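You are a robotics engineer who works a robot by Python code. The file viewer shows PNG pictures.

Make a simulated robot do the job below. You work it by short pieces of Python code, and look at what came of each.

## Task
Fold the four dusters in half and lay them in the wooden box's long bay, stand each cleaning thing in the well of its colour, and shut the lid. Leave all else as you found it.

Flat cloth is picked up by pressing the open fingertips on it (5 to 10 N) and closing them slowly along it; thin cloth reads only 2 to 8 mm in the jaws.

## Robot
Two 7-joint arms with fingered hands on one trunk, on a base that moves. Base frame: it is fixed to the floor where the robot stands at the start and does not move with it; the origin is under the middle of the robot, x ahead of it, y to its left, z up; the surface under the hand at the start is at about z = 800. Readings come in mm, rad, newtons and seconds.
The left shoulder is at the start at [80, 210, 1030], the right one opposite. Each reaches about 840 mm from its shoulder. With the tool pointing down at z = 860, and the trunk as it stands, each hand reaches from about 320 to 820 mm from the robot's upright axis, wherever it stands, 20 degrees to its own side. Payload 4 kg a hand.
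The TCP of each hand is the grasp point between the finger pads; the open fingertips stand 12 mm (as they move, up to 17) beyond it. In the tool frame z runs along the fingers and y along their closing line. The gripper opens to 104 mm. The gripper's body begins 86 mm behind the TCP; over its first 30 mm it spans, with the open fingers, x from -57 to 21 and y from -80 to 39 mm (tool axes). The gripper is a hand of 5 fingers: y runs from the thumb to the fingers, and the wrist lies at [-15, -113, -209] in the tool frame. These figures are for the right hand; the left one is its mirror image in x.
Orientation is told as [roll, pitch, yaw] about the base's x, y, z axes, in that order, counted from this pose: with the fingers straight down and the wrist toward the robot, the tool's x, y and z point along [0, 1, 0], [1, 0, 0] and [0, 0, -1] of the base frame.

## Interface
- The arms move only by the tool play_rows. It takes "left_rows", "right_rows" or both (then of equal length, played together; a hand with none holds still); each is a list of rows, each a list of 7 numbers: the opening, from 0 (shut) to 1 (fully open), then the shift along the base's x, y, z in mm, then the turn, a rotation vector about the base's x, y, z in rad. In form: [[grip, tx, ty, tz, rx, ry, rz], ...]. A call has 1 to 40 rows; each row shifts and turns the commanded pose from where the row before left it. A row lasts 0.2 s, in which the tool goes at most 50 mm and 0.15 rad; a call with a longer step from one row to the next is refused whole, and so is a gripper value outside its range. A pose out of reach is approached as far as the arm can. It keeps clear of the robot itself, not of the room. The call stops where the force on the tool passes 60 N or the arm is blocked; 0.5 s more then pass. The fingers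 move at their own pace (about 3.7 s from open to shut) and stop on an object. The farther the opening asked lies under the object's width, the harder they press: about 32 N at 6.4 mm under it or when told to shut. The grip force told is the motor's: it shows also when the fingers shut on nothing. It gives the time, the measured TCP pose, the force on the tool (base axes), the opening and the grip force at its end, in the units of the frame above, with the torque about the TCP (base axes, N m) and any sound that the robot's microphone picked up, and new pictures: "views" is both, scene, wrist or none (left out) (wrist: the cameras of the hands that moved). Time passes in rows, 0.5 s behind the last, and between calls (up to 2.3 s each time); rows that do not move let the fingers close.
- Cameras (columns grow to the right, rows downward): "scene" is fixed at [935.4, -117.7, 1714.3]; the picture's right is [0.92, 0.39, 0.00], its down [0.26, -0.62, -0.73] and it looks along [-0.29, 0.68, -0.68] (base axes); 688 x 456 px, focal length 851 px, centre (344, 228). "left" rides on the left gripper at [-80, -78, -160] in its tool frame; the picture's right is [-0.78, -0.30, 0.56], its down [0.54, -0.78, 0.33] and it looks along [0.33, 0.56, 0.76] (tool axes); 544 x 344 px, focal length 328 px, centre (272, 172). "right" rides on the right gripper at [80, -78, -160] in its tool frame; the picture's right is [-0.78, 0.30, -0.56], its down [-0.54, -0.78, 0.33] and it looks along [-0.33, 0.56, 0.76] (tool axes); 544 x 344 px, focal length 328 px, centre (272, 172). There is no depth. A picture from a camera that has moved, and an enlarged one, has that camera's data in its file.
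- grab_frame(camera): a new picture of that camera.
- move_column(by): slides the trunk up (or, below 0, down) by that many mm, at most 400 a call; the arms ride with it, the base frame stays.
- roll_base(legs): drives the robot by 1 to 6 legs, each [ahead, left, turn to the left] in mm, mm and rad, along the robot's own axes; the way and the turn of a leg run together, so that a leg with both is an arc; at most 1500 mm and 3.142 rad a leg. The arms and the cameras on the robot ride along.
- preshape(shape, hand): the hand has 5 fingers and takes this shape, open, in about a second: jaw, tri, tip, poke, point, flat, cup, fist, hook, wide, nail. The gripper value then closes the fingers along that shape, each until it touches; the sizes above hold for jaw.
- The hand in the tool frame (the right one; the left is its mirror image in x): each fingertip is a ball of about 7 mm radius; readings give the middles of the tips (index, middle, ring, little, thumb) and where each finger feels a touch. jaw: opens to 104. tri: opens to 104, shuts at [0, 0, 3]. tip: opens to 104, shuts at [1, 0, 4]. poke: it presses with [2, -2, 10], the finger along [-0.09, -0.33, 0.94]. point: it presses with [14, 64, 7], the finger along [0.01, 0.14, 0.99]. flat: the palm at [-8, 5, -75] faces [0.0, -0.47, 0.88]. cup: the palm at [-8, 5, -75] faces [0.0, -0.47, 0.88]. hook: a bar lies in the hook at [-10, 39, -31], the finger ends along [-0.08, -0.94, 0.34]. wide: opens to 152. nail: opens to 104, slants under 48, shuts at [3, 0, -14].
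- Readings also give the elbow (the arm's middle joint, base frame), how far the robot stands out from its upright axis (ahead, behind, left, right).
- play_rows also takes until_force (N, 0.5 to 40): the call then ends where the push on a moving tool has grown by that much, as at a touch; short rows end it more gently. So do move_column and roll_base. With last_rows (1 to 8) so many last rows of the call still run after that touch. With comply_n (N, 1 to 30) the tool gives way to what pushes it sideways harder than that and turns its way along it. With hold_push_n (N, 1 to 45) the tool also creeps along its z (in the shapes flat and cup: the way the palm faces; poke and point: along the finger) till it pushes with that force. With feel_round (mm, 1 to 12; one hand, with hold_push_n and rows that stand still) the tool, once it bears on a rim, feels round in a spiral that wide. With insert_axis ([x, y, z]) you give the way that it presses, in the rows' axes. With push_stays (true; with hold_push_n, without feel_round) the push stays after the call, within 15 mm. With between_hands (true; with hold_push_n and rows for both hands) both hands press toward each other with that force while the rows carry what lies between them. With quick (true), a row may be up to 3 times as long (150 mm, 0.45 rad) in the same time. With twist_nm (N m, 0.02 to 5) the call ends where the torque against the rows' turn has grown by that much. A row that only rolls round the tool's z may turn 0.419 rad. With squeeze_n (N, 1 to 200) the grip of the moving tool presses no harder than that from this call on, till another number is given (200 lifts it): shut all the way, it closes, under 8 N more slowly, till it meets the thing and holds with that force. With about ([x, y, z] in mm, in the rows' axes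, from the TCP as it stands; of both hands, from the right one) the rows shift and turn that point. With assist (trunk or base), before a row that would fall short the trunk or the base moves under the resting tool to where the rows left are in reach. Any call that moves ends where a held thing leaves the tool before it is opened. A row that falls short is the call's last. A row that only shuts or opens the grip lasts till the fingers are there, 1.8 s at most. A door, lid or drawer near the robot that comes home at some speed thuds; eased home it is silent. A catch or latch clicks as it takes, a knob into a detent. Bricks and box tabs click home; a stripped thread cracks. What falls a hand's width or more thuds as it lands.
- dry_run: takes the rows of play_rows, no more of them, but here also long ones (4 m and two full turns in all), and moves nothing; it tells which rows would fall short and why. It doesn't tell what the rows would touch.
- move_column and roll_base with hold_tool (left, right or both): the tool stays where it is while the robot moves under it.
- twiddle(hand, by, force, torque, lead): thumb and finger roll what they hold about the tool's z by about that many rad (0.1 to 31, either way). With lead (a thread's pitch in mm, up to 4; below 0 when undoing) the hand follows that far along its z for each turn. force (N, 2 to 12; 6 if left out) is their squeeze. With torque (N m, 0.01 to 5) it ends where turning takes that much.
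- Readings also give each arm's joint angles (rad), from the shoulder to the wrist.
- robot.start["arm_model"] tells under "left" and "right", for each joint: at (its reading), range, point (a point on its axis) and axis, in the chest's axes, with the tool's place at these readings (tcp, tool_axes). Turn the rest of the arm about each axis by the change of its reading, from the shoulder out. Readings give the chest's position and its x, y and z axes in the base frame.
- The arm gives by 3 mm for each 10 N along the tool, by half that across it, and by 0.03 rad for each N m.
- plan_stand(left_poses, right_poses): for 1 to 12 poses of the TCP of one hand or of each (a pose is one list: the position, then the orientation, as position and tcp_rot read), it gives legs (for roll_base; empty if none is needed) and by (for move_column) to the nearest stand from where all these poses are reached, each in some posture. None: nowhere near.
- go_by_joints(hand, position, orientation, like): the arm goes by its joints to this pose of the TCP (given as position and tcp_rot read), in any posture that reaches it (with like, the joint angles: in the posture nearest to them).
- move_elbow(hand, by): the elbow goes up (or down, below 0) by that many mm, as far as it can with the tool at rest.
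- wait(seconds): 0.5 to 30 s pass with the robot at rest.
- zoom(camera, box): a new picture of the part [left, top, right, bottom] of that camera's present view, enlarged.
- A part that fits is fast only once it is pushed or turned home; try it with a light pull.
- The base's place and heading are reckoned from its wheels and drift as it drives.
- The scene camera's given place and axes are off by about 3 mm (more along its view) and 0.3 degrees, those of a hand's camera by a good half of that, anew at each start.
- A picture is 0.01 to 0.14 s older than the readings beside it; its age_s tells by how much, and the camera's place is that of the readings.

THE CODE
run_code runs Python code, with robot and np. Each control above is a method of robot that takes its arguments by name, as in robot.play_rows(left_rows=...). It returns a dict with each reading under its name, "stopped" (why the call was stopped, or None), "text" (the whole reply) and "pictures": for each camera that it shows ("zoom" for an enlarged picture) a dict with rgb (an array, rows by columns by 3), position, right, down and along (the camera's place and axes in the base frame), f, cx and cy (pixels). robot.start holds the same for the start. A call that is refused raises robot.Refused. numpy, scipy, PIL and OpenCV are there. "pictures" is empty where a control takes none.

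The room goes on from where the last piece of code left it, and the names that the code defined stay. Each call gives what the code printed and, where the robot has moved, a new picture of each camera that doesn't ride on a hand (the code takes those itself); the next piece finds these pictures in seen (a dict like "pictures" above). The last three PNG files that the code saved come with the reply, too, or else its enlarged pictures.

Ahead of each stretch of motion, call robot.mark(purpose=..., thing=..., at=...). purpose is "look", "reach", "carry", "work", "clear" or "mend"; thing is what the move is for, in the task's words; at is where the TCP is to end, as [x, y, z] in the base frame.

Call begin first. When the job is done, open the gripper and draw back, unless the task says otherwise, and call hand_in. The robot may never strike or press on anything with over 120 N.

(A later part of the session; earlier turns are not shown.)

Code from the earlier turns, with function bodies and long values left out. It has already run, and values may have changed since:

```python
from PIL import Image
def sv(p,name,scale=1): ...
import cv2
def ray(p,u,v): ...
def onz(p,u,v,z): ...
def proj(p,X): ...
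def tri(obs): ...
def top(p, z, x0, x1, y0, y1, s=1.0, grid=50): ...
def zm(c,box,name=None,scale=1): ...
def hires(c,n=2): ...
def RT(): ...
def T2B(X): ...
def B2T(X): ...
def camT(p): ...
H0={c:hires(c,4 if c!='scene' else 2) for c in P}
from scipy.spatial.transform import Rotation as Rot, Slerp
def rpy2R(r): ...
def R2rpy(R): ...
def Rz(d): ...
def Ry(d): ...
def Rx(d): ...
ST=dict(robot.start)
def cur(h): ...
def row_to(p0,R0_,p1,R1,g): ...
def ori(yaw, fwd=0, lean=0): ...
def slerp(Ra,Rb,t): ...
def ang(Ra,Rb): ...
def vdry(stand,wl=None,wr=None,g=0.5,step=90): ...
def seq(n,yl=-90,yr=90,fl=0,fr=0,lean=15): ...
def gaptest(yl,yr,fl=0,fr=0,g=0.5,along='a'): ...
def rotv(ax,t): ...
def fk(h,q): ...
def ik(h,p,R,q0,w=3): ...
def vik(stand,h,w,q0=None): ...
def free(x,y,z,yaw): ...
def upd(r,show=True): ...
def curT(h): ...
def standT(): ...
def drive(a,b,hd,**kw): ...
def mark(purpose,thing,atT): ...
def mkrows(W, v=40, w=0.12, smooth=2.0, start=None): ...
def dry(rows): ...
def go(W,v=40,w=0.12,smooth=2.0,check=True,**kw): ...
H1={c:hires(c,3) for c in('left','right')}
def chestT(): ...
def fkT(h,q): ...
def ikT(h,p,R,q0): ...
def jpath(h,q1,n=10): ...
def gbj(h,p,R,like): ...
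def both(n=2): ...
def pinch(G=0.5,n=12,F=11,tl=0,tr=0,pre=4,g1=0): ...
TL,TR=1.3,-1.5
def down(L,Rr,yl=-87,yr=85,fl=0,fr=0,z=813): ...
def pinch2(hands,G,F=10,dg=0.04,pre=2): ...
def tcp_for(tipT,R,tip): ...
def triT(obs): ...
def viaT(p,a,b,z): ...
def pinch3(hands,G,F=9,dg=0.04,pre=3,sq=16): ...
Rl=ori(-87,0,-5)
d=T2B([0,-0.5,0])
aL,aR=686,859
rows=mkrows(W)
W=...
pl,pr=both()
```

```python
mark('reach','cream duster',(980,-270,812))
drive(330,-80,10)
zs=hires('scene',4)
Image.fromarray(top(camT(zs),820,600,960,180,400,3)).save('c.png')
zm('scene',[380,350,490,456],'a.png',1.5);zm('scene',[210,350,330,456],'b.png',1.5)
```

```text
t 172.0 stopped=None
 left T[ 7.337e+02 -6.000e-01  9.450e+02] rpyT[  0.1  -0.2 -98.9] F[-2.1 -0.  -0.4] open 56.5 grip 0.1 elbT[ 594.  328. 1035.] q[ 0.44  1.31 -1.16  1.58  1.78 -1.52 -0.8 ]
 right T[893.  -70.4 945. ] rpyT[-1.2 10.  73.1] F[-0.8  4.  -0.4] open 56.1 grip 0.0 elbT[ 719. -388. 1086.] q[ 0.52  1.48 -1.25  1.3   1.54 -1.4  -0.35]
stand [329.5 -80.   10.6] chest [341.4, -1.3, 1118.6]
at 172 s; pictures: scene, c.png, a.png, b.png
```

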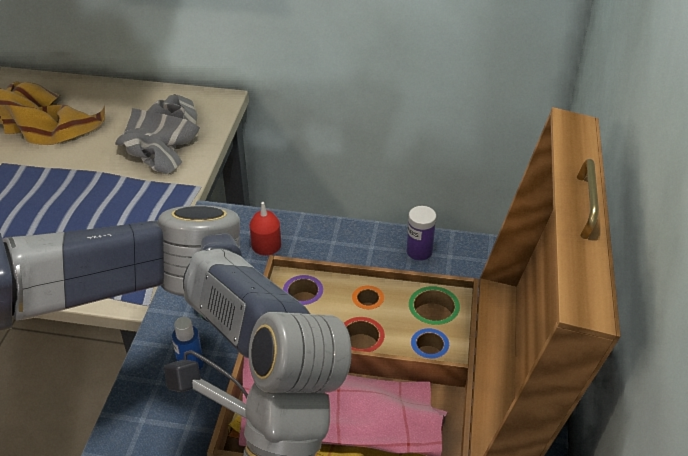

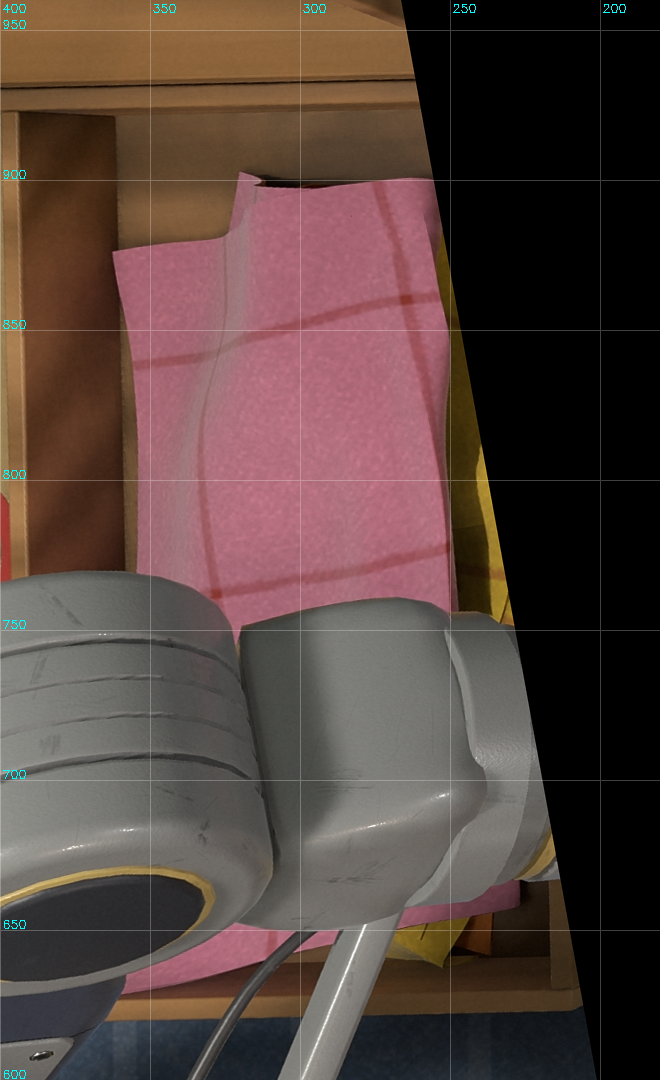

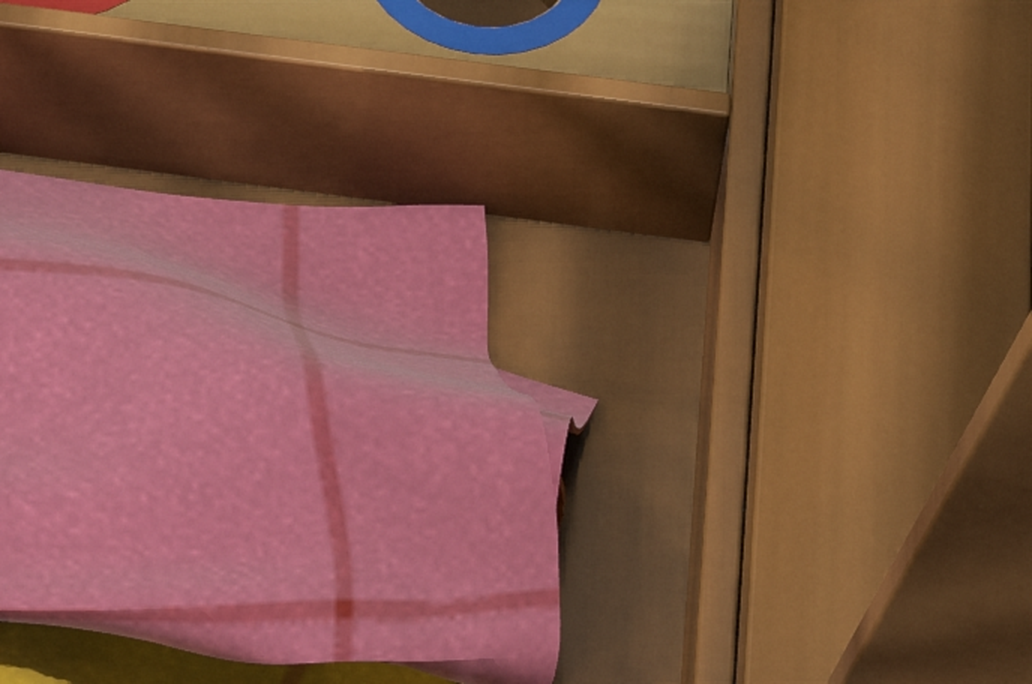

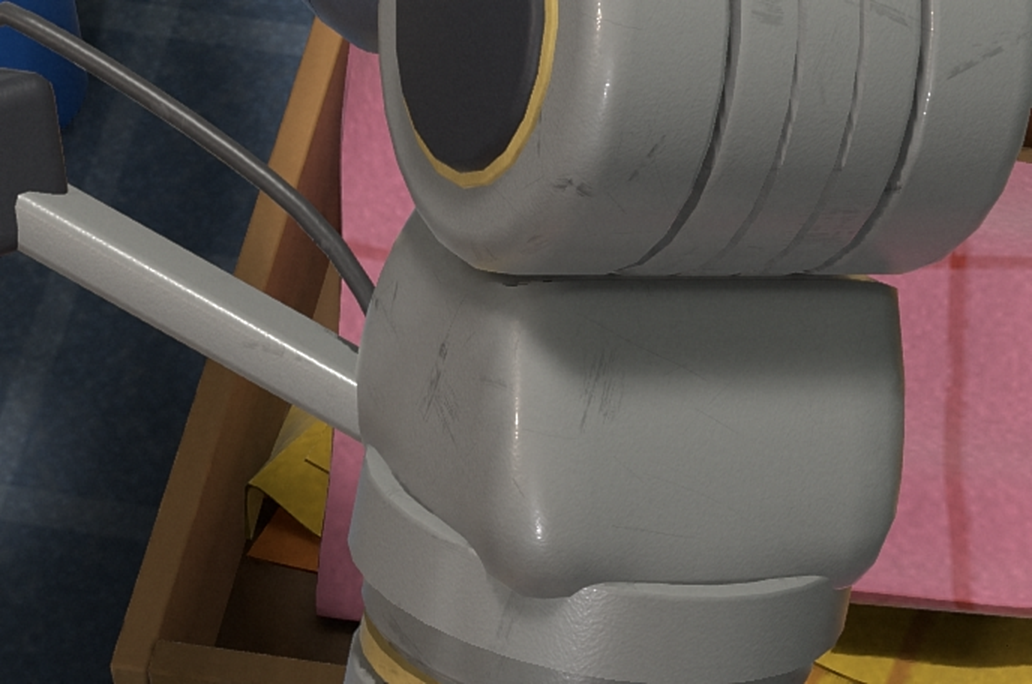

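```python
HUE={'purple':(125,150),'orange':(7,16),'green':(45,85),'yellow':(21,32),'red':(170,5),'blue':(100,118)}
def ring(p,name,guess,z=834,s=6,half=48,dbg=False):
    # centre and outer radius of a coloured ring, on plane z (table frame camera p)
    im=top(p,z,guess[0]-half,guess[0]+half,guess[1]-half,guess[1]+half,s,0)
    hsv=cv2.cvtColor(im,cv2.COLOR_RGB2HSV).astype(int);lo,hi=HUE[name];Hh=hsv[...,0]
    m=((Hh>=lo)&(Hh<=hi)) if lo<hi else ((Hh>=lo)|(Hh<=hi))
    smin={'orange':175,'yellow':160,'red':150}.get(name,70)
    m&=(hsv[...,1]>smin)&(hsv[...,2]>55)
    m=cv2.morphologyEx(m.astype(np.uint8),cv2.MORPH_OPEN,np.ones((5,5),np.uint8))
    n,lab,st,_=cv2.connectedComponentsWithStats(m)
    if n<2: return None
    k=1+np.argmax(st[1:,4]);m=(lab==k).astype(np.uint8)
    c=max(cv2.findContours(m,cv2.RETR_EXTERNAL,cv2.CHAIN_APPROX_NONE)[0],key=len)[:,0].astype(float)
    A=guess[0]+half-(c[:,1]+.5)/s;B=guess[1]+half-(c[:,0]+.5)/s
    best=None;rng=np.random.default_rng(0)
    for _ in range(300):
        i=rng.choice(len(A),3,replace=False)
        try: x=np.linalg.solve(np.c_[2*A[i],2*B[i],np.ones(3)],A[i]**2+B[i]**2)
        except: continue
        R_=np.sqrt(max(1,x[2]+x[0]**2+x[1]**2));inl=abs(np.hypot(A-x[0],B-x[1])-R_)<0.5
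        if R_<45 and(best is None or inl.sum()>best.sum()): best=inl
    x=np.linalg.lstsq(np.c_[2*A[best],2*B[best],np.ones(best.sum())],A[best]**2+B[best]**2,rcond=None)[0]
    return np.round([x[0],x[1],np.sqrt(x[2]+x[0]**2+x[1]**2),best.mean()],2)
WG={'purple':(689,460),'orange':(781,460),'green':(874,460),'yellow':(689,392),'red':(781,392),'blue':(874,392)}
for nm,p,off in(('H0left',H0['left'],(0,0)),('H1left',H1['left'],(-3,0)),('H0scene',H0['scene'],(-4,14)),('scene now',zs,(-4,19))):
    print(nm,{k:ring(camT(p),k,np.add(WG[k],off)).tolist() if ring(camT(p),k,np.add(WG[k],off)) is not None else None for k in WG})
```

```text
H0left {'purple': [688.94, 459.6, 28.11, 1.0], 'orange': [781.22, 460.23, 22.35, 0.51], 'green': None, 'yellow': [689.43, 391.48, 19.33, 1.0], 'red': [781.77, 391.98, 31.1, 0.54], 'blue': [874.22, 392.57, 25.2, 0.49]}
H1left {'purple': [686.92, 459.75, 27.95, 1.0], 'orange': [779.28, 460.06, 22.16, 1.0], 'green': [871.6, 460.29, 35.09, 1.0], 'yellow': [687.14, 391.64, 19.1, 1.0], 'red': [779.47, 391.79, 30.99, 1.0], 'blue': [871.8, 392.12, 25.12, 1.0]}
H0scene {'purple': [685.08, 473.35, 28.14, 1.0], 'orange': [777.72, 474.11, 22.21, 1.0], 'green': [870.4, 474.81, 35.41, 1.0], 'yellow': [685.66, 404.56, 19.3, 1.0], 'red': [778.32, 405.3, 30.96, 0.85], 'blue': [870.94, 406.05, 25.31, 1.0]}
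scene now {'purple': [682.89, 479.89, 28.41, 0.5], 'orange': [775.54, 481.87, 22.46, 1.0], 'green': [868.19, 483.94, 35.59, 1.0], 'yellow': None, 'red': [777.07, 413.23, 25.22, 0.44], 'blue': [869.68, 415.17, 25.49, 1.0]}
at 172 s; pictures: none, as the robot has not moved
```

```python
sp=B2T(H0['scene']['position'])
u=np.array([778.03,439.7,834])-sp;v=np.array([781.6,426.0,834])-sp
Rs=Rot.align_vectors([v/np.linalg.norm(v)],[u/np.linalg.norm(u)])[0].as_matrix()
Rs=RT()@Rs@RT().T
def fixS(p):
    q=dict(p)
    for k in('right','down','along'): q[k]=Rs@p[k]
    return q
def sh(p,d):
    q=dict(p);q['position']=p['position']+T2B(d);return q
prP=sh(pr,[2.5,0,0]);plP=sh(pl,[2.5,0,0])
def via2(p0,p1,a,b,z):
    u,v=proj(camT(p0),[a,b,z]);return(p1,u,v)
S_=fixS(zs)
for n,rr,ss in[('line x far cross',(864,247),(860,264.5)),('side x far cross',(850,310),(843,326)),('top far corner',(872.5,350.5),(876,362)),('line far end',(905,255),(899,274)),('crest mid',(778,235),(778,250)),('side x mid',(762,316),(762,329))]:
    print(n,triT([via2(pr,prP,*rr,820),via2(zs,S_,*ss,820)]))
print('line x far cross L+R',triT([via2(pr,prP,864,247,820),via2(pl,plP,873,232,820)]))
pl2,pr2=both()
```

```text
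line x far cross (array([862.5, 243.8, 833.2]), array([1., 1.]))
side x far cross (array([846.8, 300.5, 838.8]), array([0.1, 0.1]))
top far corner (array([878.7, 356.5, 810.6]), array([0., 0.]))
line far end (array([900.6, 250.9, 835.8]), array([1.3, 1.3]))
crest mid (array([781.1, 233.7, 827.1]), array([1.2, 1.2]))
side x mid (array([765. , 316.9, 819.2]), array([0.6, 0.6]))
line x far cross L+R (array([857.3, 239. , 840.7]), array([2.3, 2.3]))
at 172 s; pictures: a.png, b.png
```

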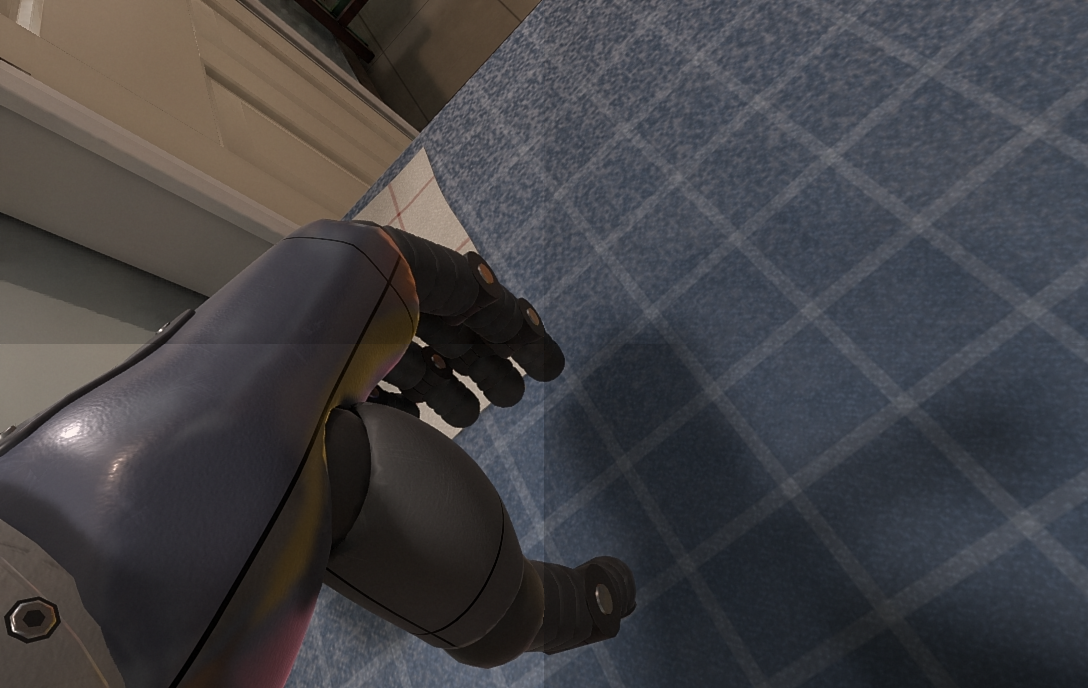

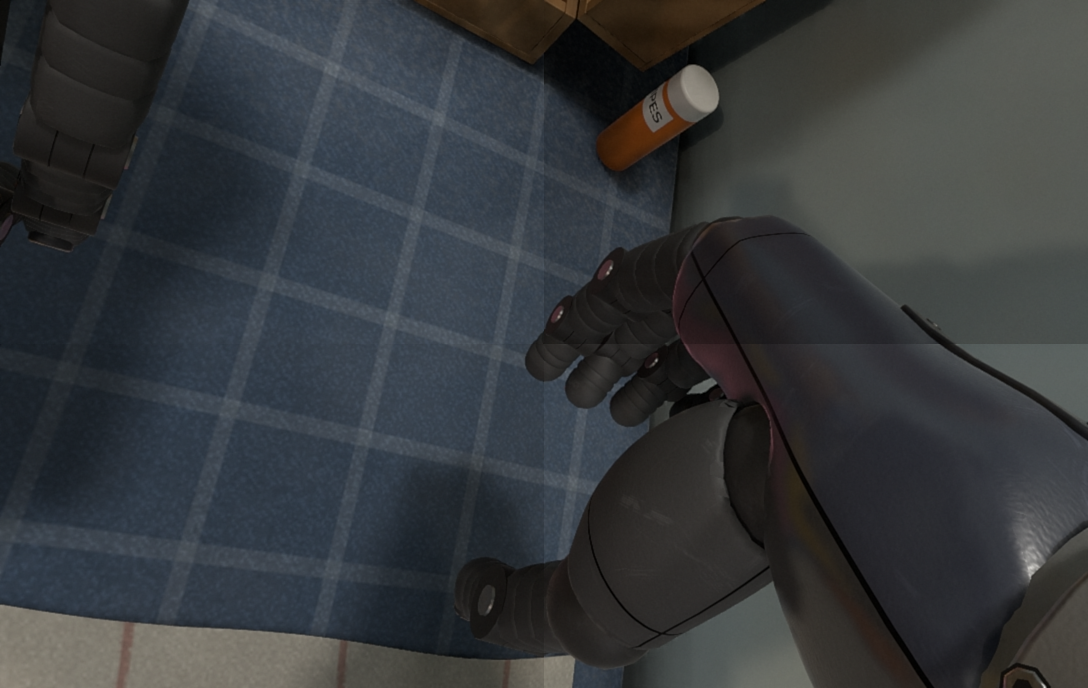

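```python
Rd=ori(-85,10,15);tip=np.array([0,-36,3])
pts=[tcp_for(p,Rd,tip) for p in[(838,298,862),(838,298,835),(860,266,833)]]
mark('mend','pink duster',pts[2])
print(dry(mkrows({'left':[((790,170,925),ori(-90,5,8),.55)]+[(p,Rd,.55) for p in pts]})))
r=go({'left':[((790,170,925),ori(-90,5,8),.55),(pts[0],Rd,.55,25)]})
pl=hires('left',3);sv(pl,'a.png',0.8)
zs=fixS(hires('scene',3))
Image.fromarray(np.hstack([top(camT(pl),850,700,960,150,400,2.5),top(camT(pl),832,700,960,150,400,2.5)])).save('c.png')
```

```text
every row is in reach
t 174.9 stopped=None
 left T[840.5 265.2 874.3] rpyT[  8.6 -15.9 -84.8] F[-2.1 -1.  -0.4] open 56.5 grip 0.1 elbT[514. 377. 994.] q[ 0.78  1.18 -1.02  0.89  1.85 -1.64 -1.64]
 right T[892.8 -69.7 945.1] rpyT[-1.2 10.  73.1] F[ 0.9  1.8 -0.6] open 56.1 grip 0.0 elbT[ 720. -387. 1086.] q[ 0.52  1.48 -1.25  1.3   1.54 -1.4  -0.35]
  > left joints allow a turn about the tool's z of: [1.396, -4.363]
at 175 s; pictures: scene, a.png, c.png
```

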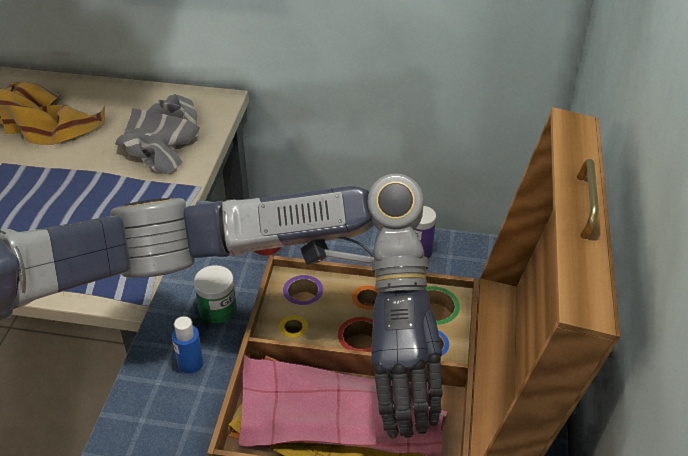

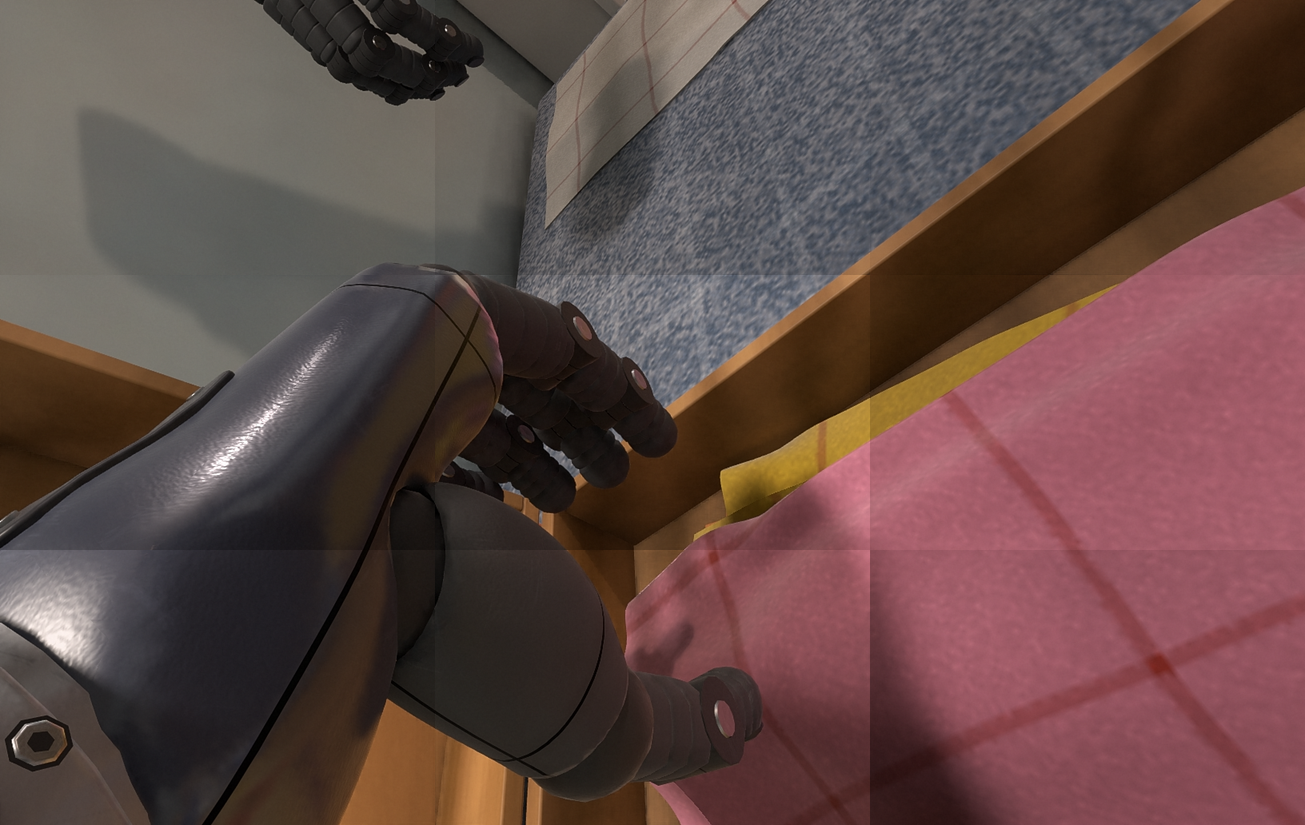

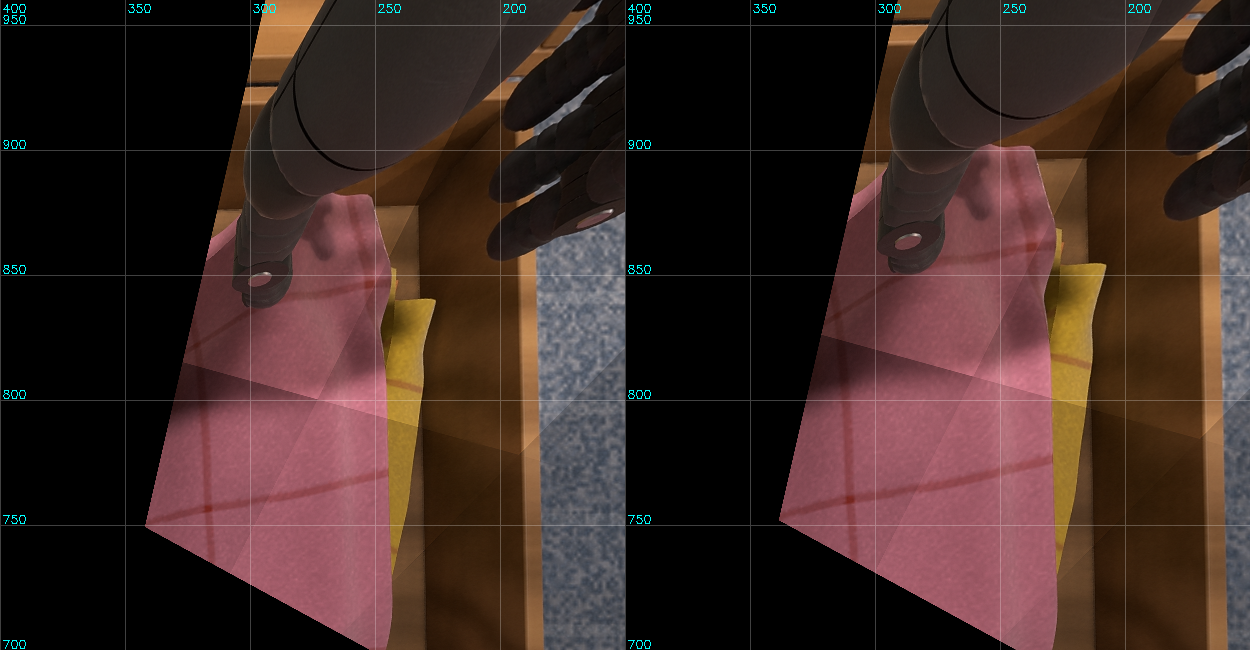

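```python
for n,ll,rr in[('line x far',(861,236),(864,247)),('side x far',(830,316),(850,310)),('side x mid',(760,310),(762,316)),('line far end',(901,246),(905,255))]:
    print(n,triT([viaT(pl,*ll,832),viaT(pr,*rr,820)]))
Image.fromarray(top(camT(zs),825,600,960,180,400,3)).save('c.png')
zm('scene',[215,335,335,456],'b.png',1.5)
```

```text
line x far (array([856.8, 241.1, 838.2]), array([0.8, 0.8]))
side x far (array([847.2, 310.6, 813.6]), array([4.9, 4.9]))
side x mid (array([761. , 309.8, 831.2]), array([0.9, 0.9]))
line far end (array([896.6, 249.4, 836.5]), array([0.3, 0.3]))
at 175 s; pictures: c.png, b.png
```

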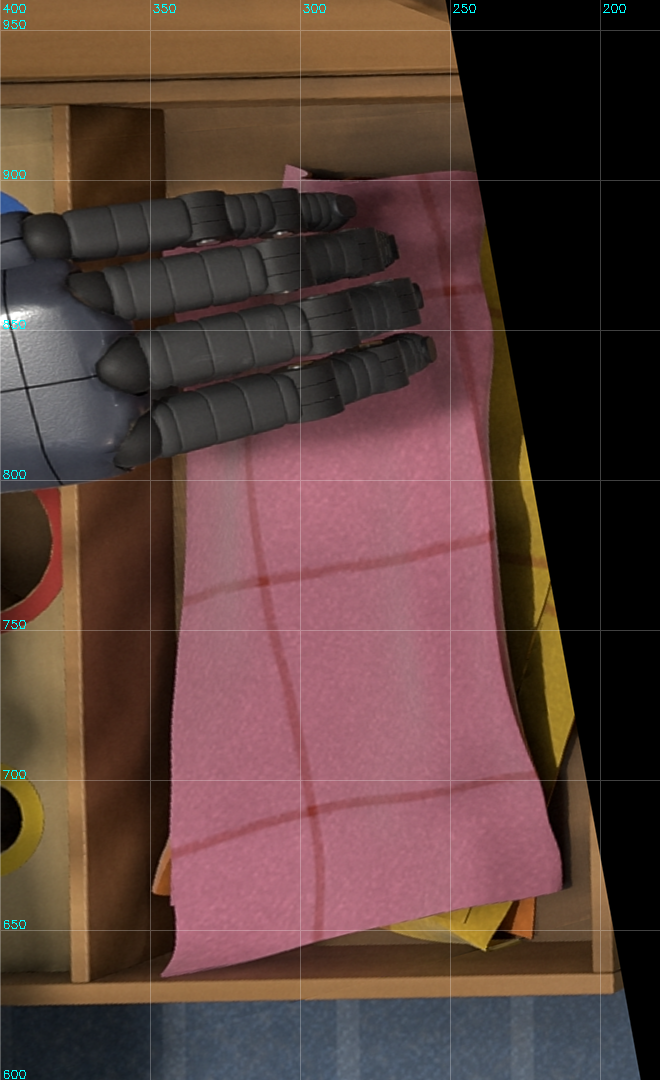

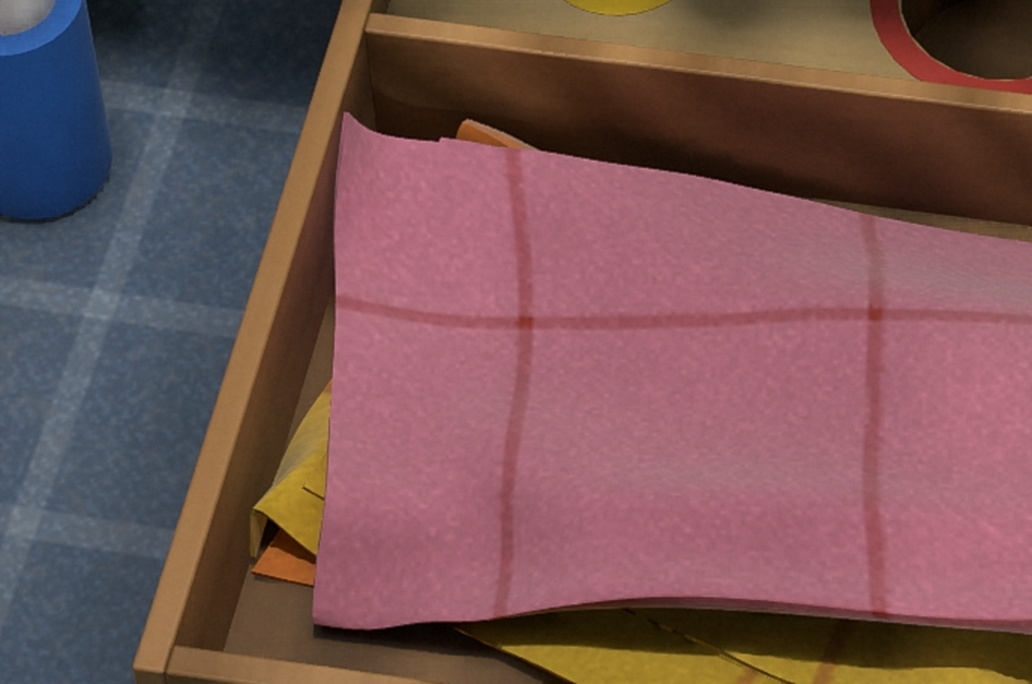

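```python
pts=[tcp_for(p,Rd,tip) for p in[(836,286,852),(836,286,837),(848,268,836)]]
r=go({'left':[(pts[0],Rd,.55,8),(pts[1],Rd,.55,5),(pts[2],Rd,.55,4)]},smooth=1)
pl=hires('left',3);sv(pl,'a.png',0.8)
zs=fixS(hires('scene',4))
Image.fromarray(np.hstack([top(camT(zs),825,600,960,180,400,2.5),top(camT(pl),832,600,960,150,400,2.5)])).save('c.png')
```

```text
t 177.8 stopped=None
 left T[850.3 234.7 848.9] rpyT[  8.6 -15.9 -84.8] F[-1.5 -1.   0.2] open 56.8 grip 0.0 elbT[520. 364. 978.] q[ 0.73  1.12 -1.02  0.91  1.81 -1.57 -1.63]
 right T[892.7 -69.7 945. ] rpyT[-1.2 10.  73.1] F[ 0.8  1.9 -0.7] open 56.1 grip 0.2 elbT[ 720. -387. 1086.] q[ 0.52  1.48 -1.25  1.3   1.54 -1.4  -0.35]
  > left joints allow a turn about the tool's z of: [1.396, -4.363]
at 178 s; pictures: scene, a.png, c.png
```

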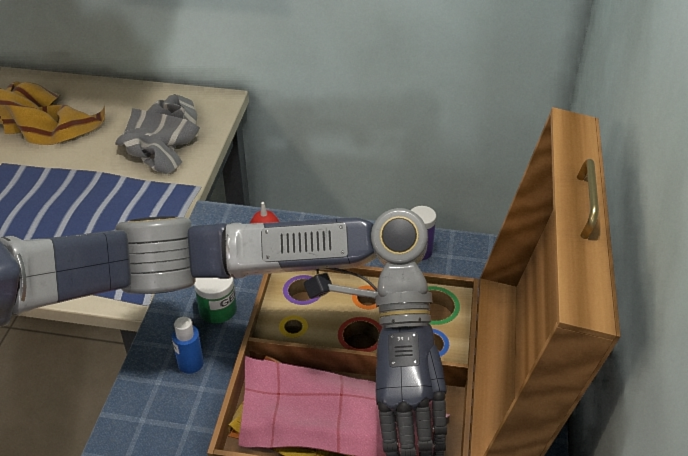

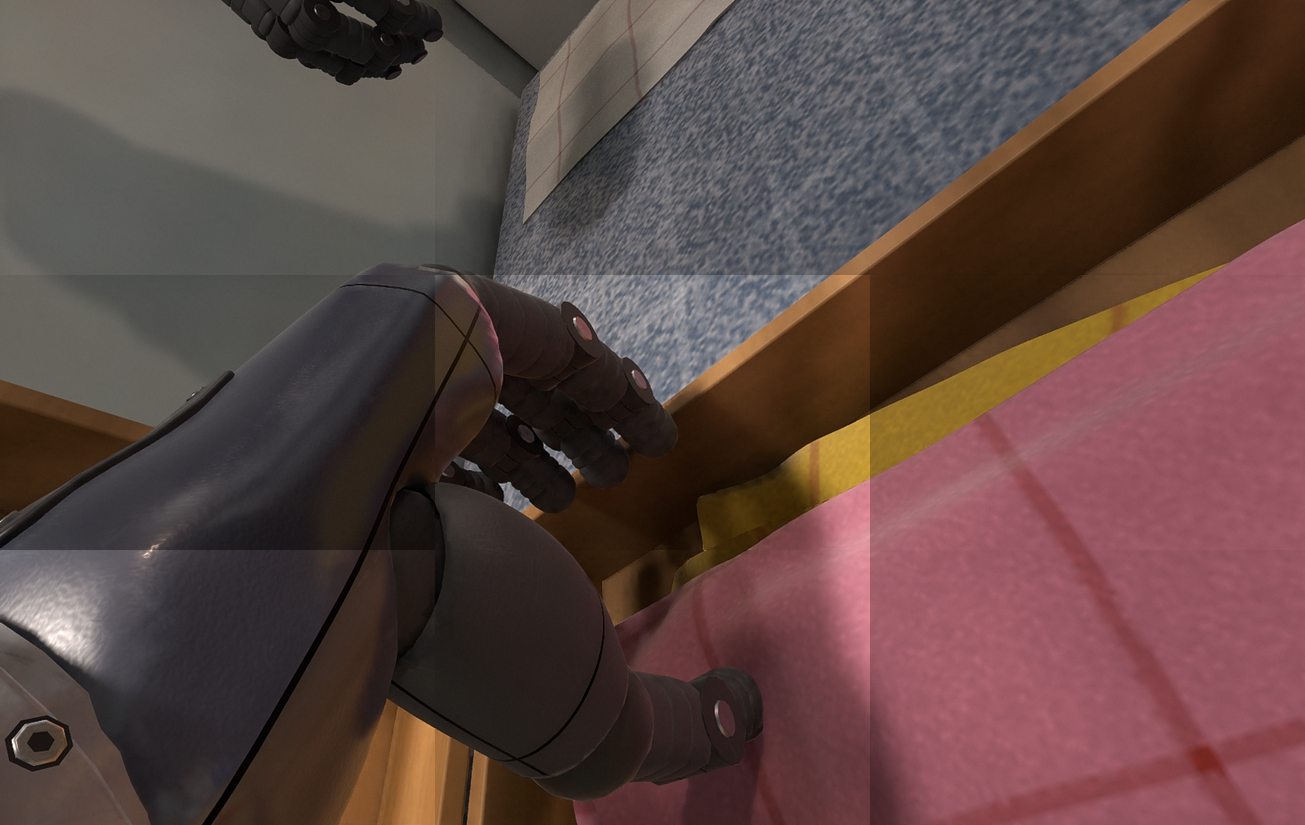

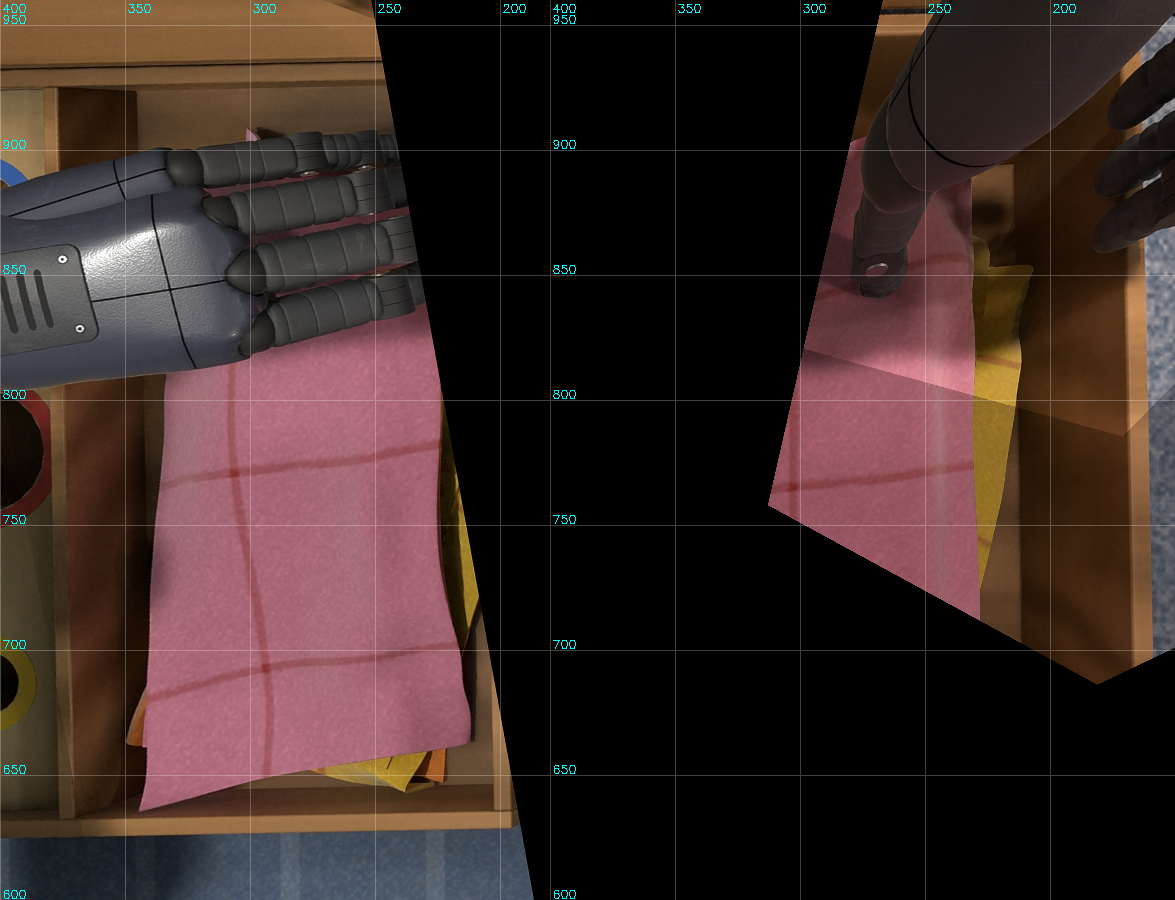

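```python
pts=[tcp_for(p,Rd,tip) for p in[(860,254,832),(858,252,866)]]
r=go({'left':[(pts[0],Rd,.55,4),(pts[1],Rd,.55,12)]},smooth=1)
pl=hires('left',3);sv(pl,'a.png',0.8)
G=0.56
mark('reach','cream duster',(980,-270,812))
W={'right':[((900,-130,940),ori(78,0,5),G),((960,-250,900),ori(85,0,TR),G),((975,-268,850),ori(85,0,TR),G,25)],
   'left':[((810,90,915),ori(-87,4,6),G),((795,-240,900),ori(-87,0,TL),G),((802,-270,850),ori(-87,0,TL),G)]}
r=go(W,45)
pl=hires('left',2);pr=hires('right',2)
Image.fromarray(np.hstack([top(camT(p),802,720,1070,-430,-100,2.2) for p in(pl,pr)])).save('b.png')
zs=fixS(hires('scene',4))
Image.fromarray(top(camT(zs),822,600,960,180,400,2.5)).save('c.png')
```

```text
t 180.0 stopped=None
 left T[860.5 218.1 879.1] rpyT[  8.5 -15.5 -84.8] F[-1.3 -0.5 -1.3] open 57.6 grip 0.1 elbT[532. 364. 992.] q[ 0.7   1.17 -1.02  0.94  1.83 -1.56 -1.54]
 right T[892.9 -69.9 945. ] rpyT[-1.2 10.  73.1] F[-0.3  0.7 -0.3] open 56.1 grip 0.0 elbT[ 720. -387. 1086.] q[ 0.52  1.48 -1.25  1.3   1.54 -1.4  -0.35]
  > left joints allow a turn about the tool's z of: [1.396, -4.363]
t 184.0 stopped=None
 left T[ 802.2 -271.   850.1] rpyT[  0.   -1.2 -87.2] F[-1.4 -1.2  0. ] open 57.4 grip 0.0 elbT[ 657.  107. 1033.] q[-0.37  1.3  -1.24  0.84  1.52 -1.06 -0.63]
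 right T[ 975.2 -268.8  849.3] rpyT[ 0.3 -1.5 85.2] F[-0.6  3.1  1.5] open 56.1 grip 0.1 elbT[ 682. -430. 1028.] q[ 0.72  1.29 -1.11  0.71  1.7  -1.52 -1.4 ]
  > left joints allow a turn about the tool's z of: [0.524, -2.269]
  > right joints allow a turn about the tool's z of: [3.491, -0.349]
at 184 s; pictures: scene, a.png, b.png, c.png
```

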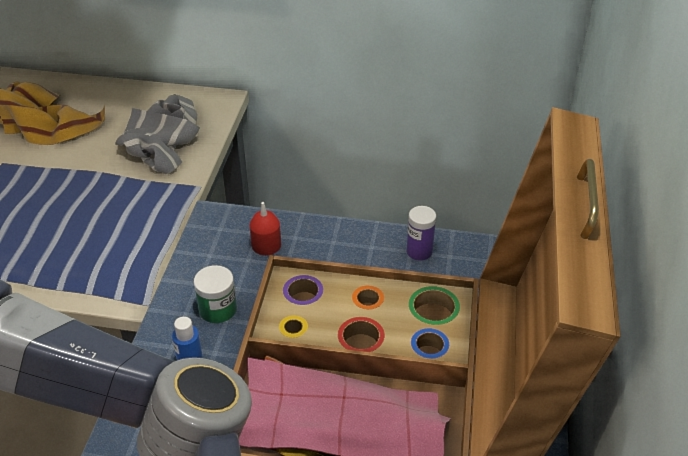

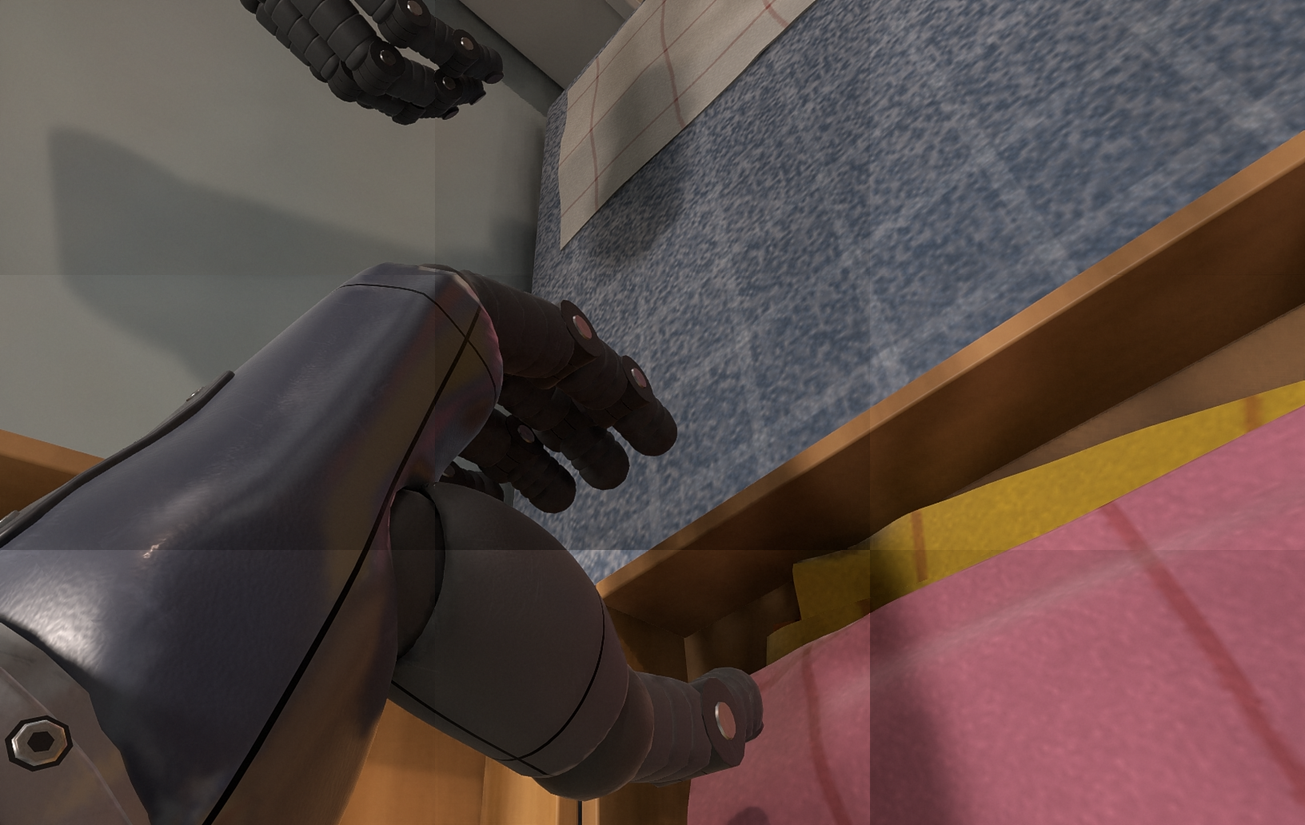

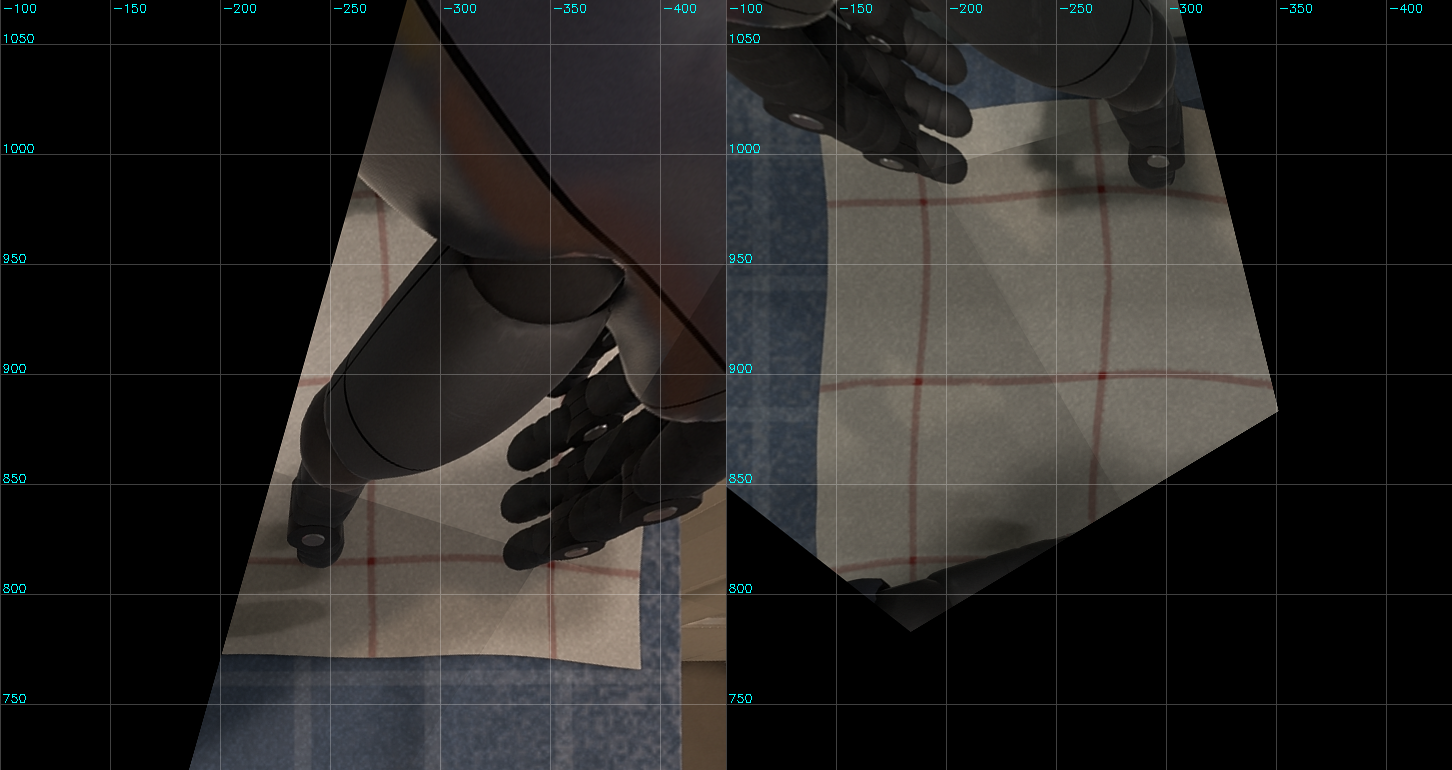

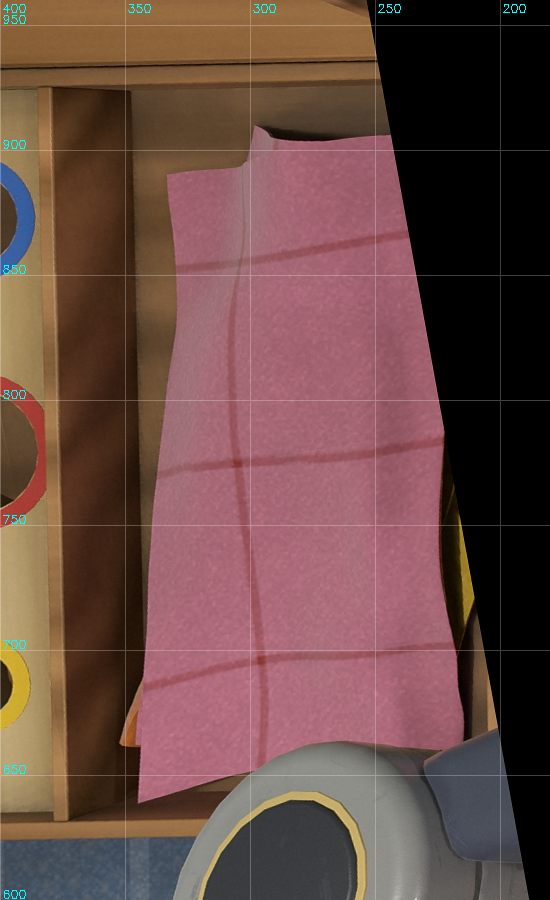

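```python
down((807,-280.5),(981,-258.5))
mark('work','cream duster',(981,-258.5,811))
r=pinch3(['left','right'],G)
pl,pr=both()
Image.fromarray(np.hstack([top(camT(p),802,720,1070,-430,-100,2.2) for p in(pl,pr)])).save('c.png')
```

```text
t 185.8 stopped=None
 left T[ 806.6 -280.5  812.9] rpyT[  0.   -1.2 -87.2] F[-0.5 -0.7  0.9] open 57.2 grip 0.0 elbT[ 649.   92. 1018.] q[-0.43  1.25 -1.22  0.74  1.51 -1.01 -0.71]
 right T[ 981.1 -258.4  813.5] rpyT[-0.1 -1.7 84.7] F[-0.1  2.1 -0.4] open 56.1 grip 0.1 elbT[ 684. -421. 1017.] q[ 0.68  1.25 -1.15  0.65  1.72 -1.44 -1.44]
  > left joints allow a turn about the tool's z of: [0.349, -2.094]
  > right joints allow a turn about the tool's z of: [1.92, -0.349]
t 187.5 stopped=stopped in row 5 (left hand): the held thing left the tool; the commanded pose is now the measured one
 left T[ 808.  -280.4  812.4] rpyT[  0.2  -0.7 -87.2] F[-1.5 -0.2  2.6] open 50.2 grip 0.1 elbT[ 649.   90. 1018.] q[-0.44  1.25 -1.22  0.73  1.51 -1.02 -0.71]
 right T[ 982.8 -259.9  811.7] rpyT[-0.2 -0.8 84.6] F[-2.   1.9  0.1] open 38.7 grip 14.1 elbT[ 686. -419. 1017.] q[ 0.67  1.25 -1.15  0.65  1.7  -1.44 -1.44]
  > left_mean force: [-1.06, 0.66, 7.19]
  > right_mean force: [-0.71, 0.7, 7.82]
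  > left joints allow a turn about the tool's z of: [0.349, -2.094]
  > right joints allow a turn about the tool's z of: [1.92, -0.349]
  > stopped in row 5 (left hand): the held thing left the tool; the commanded pose is now the measured one
[[[-6.1, 34.5, 4.4], [11.6, 32.0, 4.1], [28.0, 31.9, 0.2], [42.1, 35.4, -12.6], [0.0, -34.4, 3.5]], [[5.9, 23.6, 3.1], [-11.3, 28.4, 3.2], [-28.3, 28.4, 0.3], [-42.8, 30.0, -11.3], [1.8, -16.5, 0.6]]]
t 189.8 stopped=stopped in row 2 (right hand): the held thing left the tool; the commanded pose is now the measured one
 left T[ 807.6 -280.9  812.6] rpyT[  0.2  -1.  -87.2] F[-1.3 -1.2  0.7] open 49.3 grip 0.0 elbT[ 648.   89. 1018.] q[-0.44  1.25 -1.22  0.72  1.51 -1.01 -0.72]
 right T[ 983.2 -256.6  812.4] rpyT[-0.4 -1.6 84.7] F[-1.3  4.2  4.9] open 33.0 grip 0.1 elbT[ 685. -418. 1016.] q[ 0.67  1.25 -1.14  0.64  1.7  -1.44 -1.45]
  > left_mean force: [-0.24, -1.77, 9.8]
  > right_mean force: [-0.98, 4.86, 7.24]
  > left joints allow a turn about the tool's z of: [0.349, -2.094]
  > right joints allow a turn about the tool's z of: [1.745, -0.349]
  > stopped in row 2 (right hand): the held thing left the tool; the commanded pose is now the measured one
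[[[-6.2, 30.5, 4.5], [11.2, 29.9, 4.3], [27.7, 29.2, 0.4], [43.7, 31.9, -11.8], [0.0, -35.0, 3.0]], [[6.7, 26.8, 3.8], [-10.9, 25.3, 3.7], [-28.3, 23.7, 0.0], [-42.8, 25.6, -12.4], [0.0, -20.9, 1.5]]]
t 194.9 stopped=None
 left T[ 807.8 -282.7  811.8] rpyT[  0.3  -1.8 -87.1] F[-0.2 -4.3 10.4] open 10.8 grip 15.0 elbT[ 647.   88. 1015.] q[-0.44  1.24 -1.2   0.71  1.51 -1.   -0.73]
 right T[ 982.6 -254.3  811.8] rpyT[-0.4 -2.1 84.8] F[-3.4  5.3  9. ] open 6.2 grip 16.4 elbT[ 685. -416. 1014.] q[ 0.66  1.24 -1.13  0.63  1.7  -1.44 -1.46]
  > left_mean force: [0.07, -2.02, 8.58]
  > right_mean force: [-2.13, 3.61, 8.56]
  > right_touch: [[7.6, 11.9, 11.4], -, -, -, -]
  > left joints allow a turn about the tool's z of: [0.349, -1.92]
  > right joints allow a turn about the tool's z of: [1.745, -0.349]
[[[-6.1, 13.9, 4.3], [11.0, 11.9, 2.8], [28.3, 9.2, 0.5], [42.8, 11.0, -12.4], [-1.7, 1.3, -2.2]], [[4.6, 10.8, 4.2], [-11.6, 7.1, 2.2], [-28.1, 4.7, -0.2], [-42.2, 7.8, -12.1], [0.9, -1.8, -0.5]]]
at 195 s; pictures: scene, a.png, b.png, c.png
```

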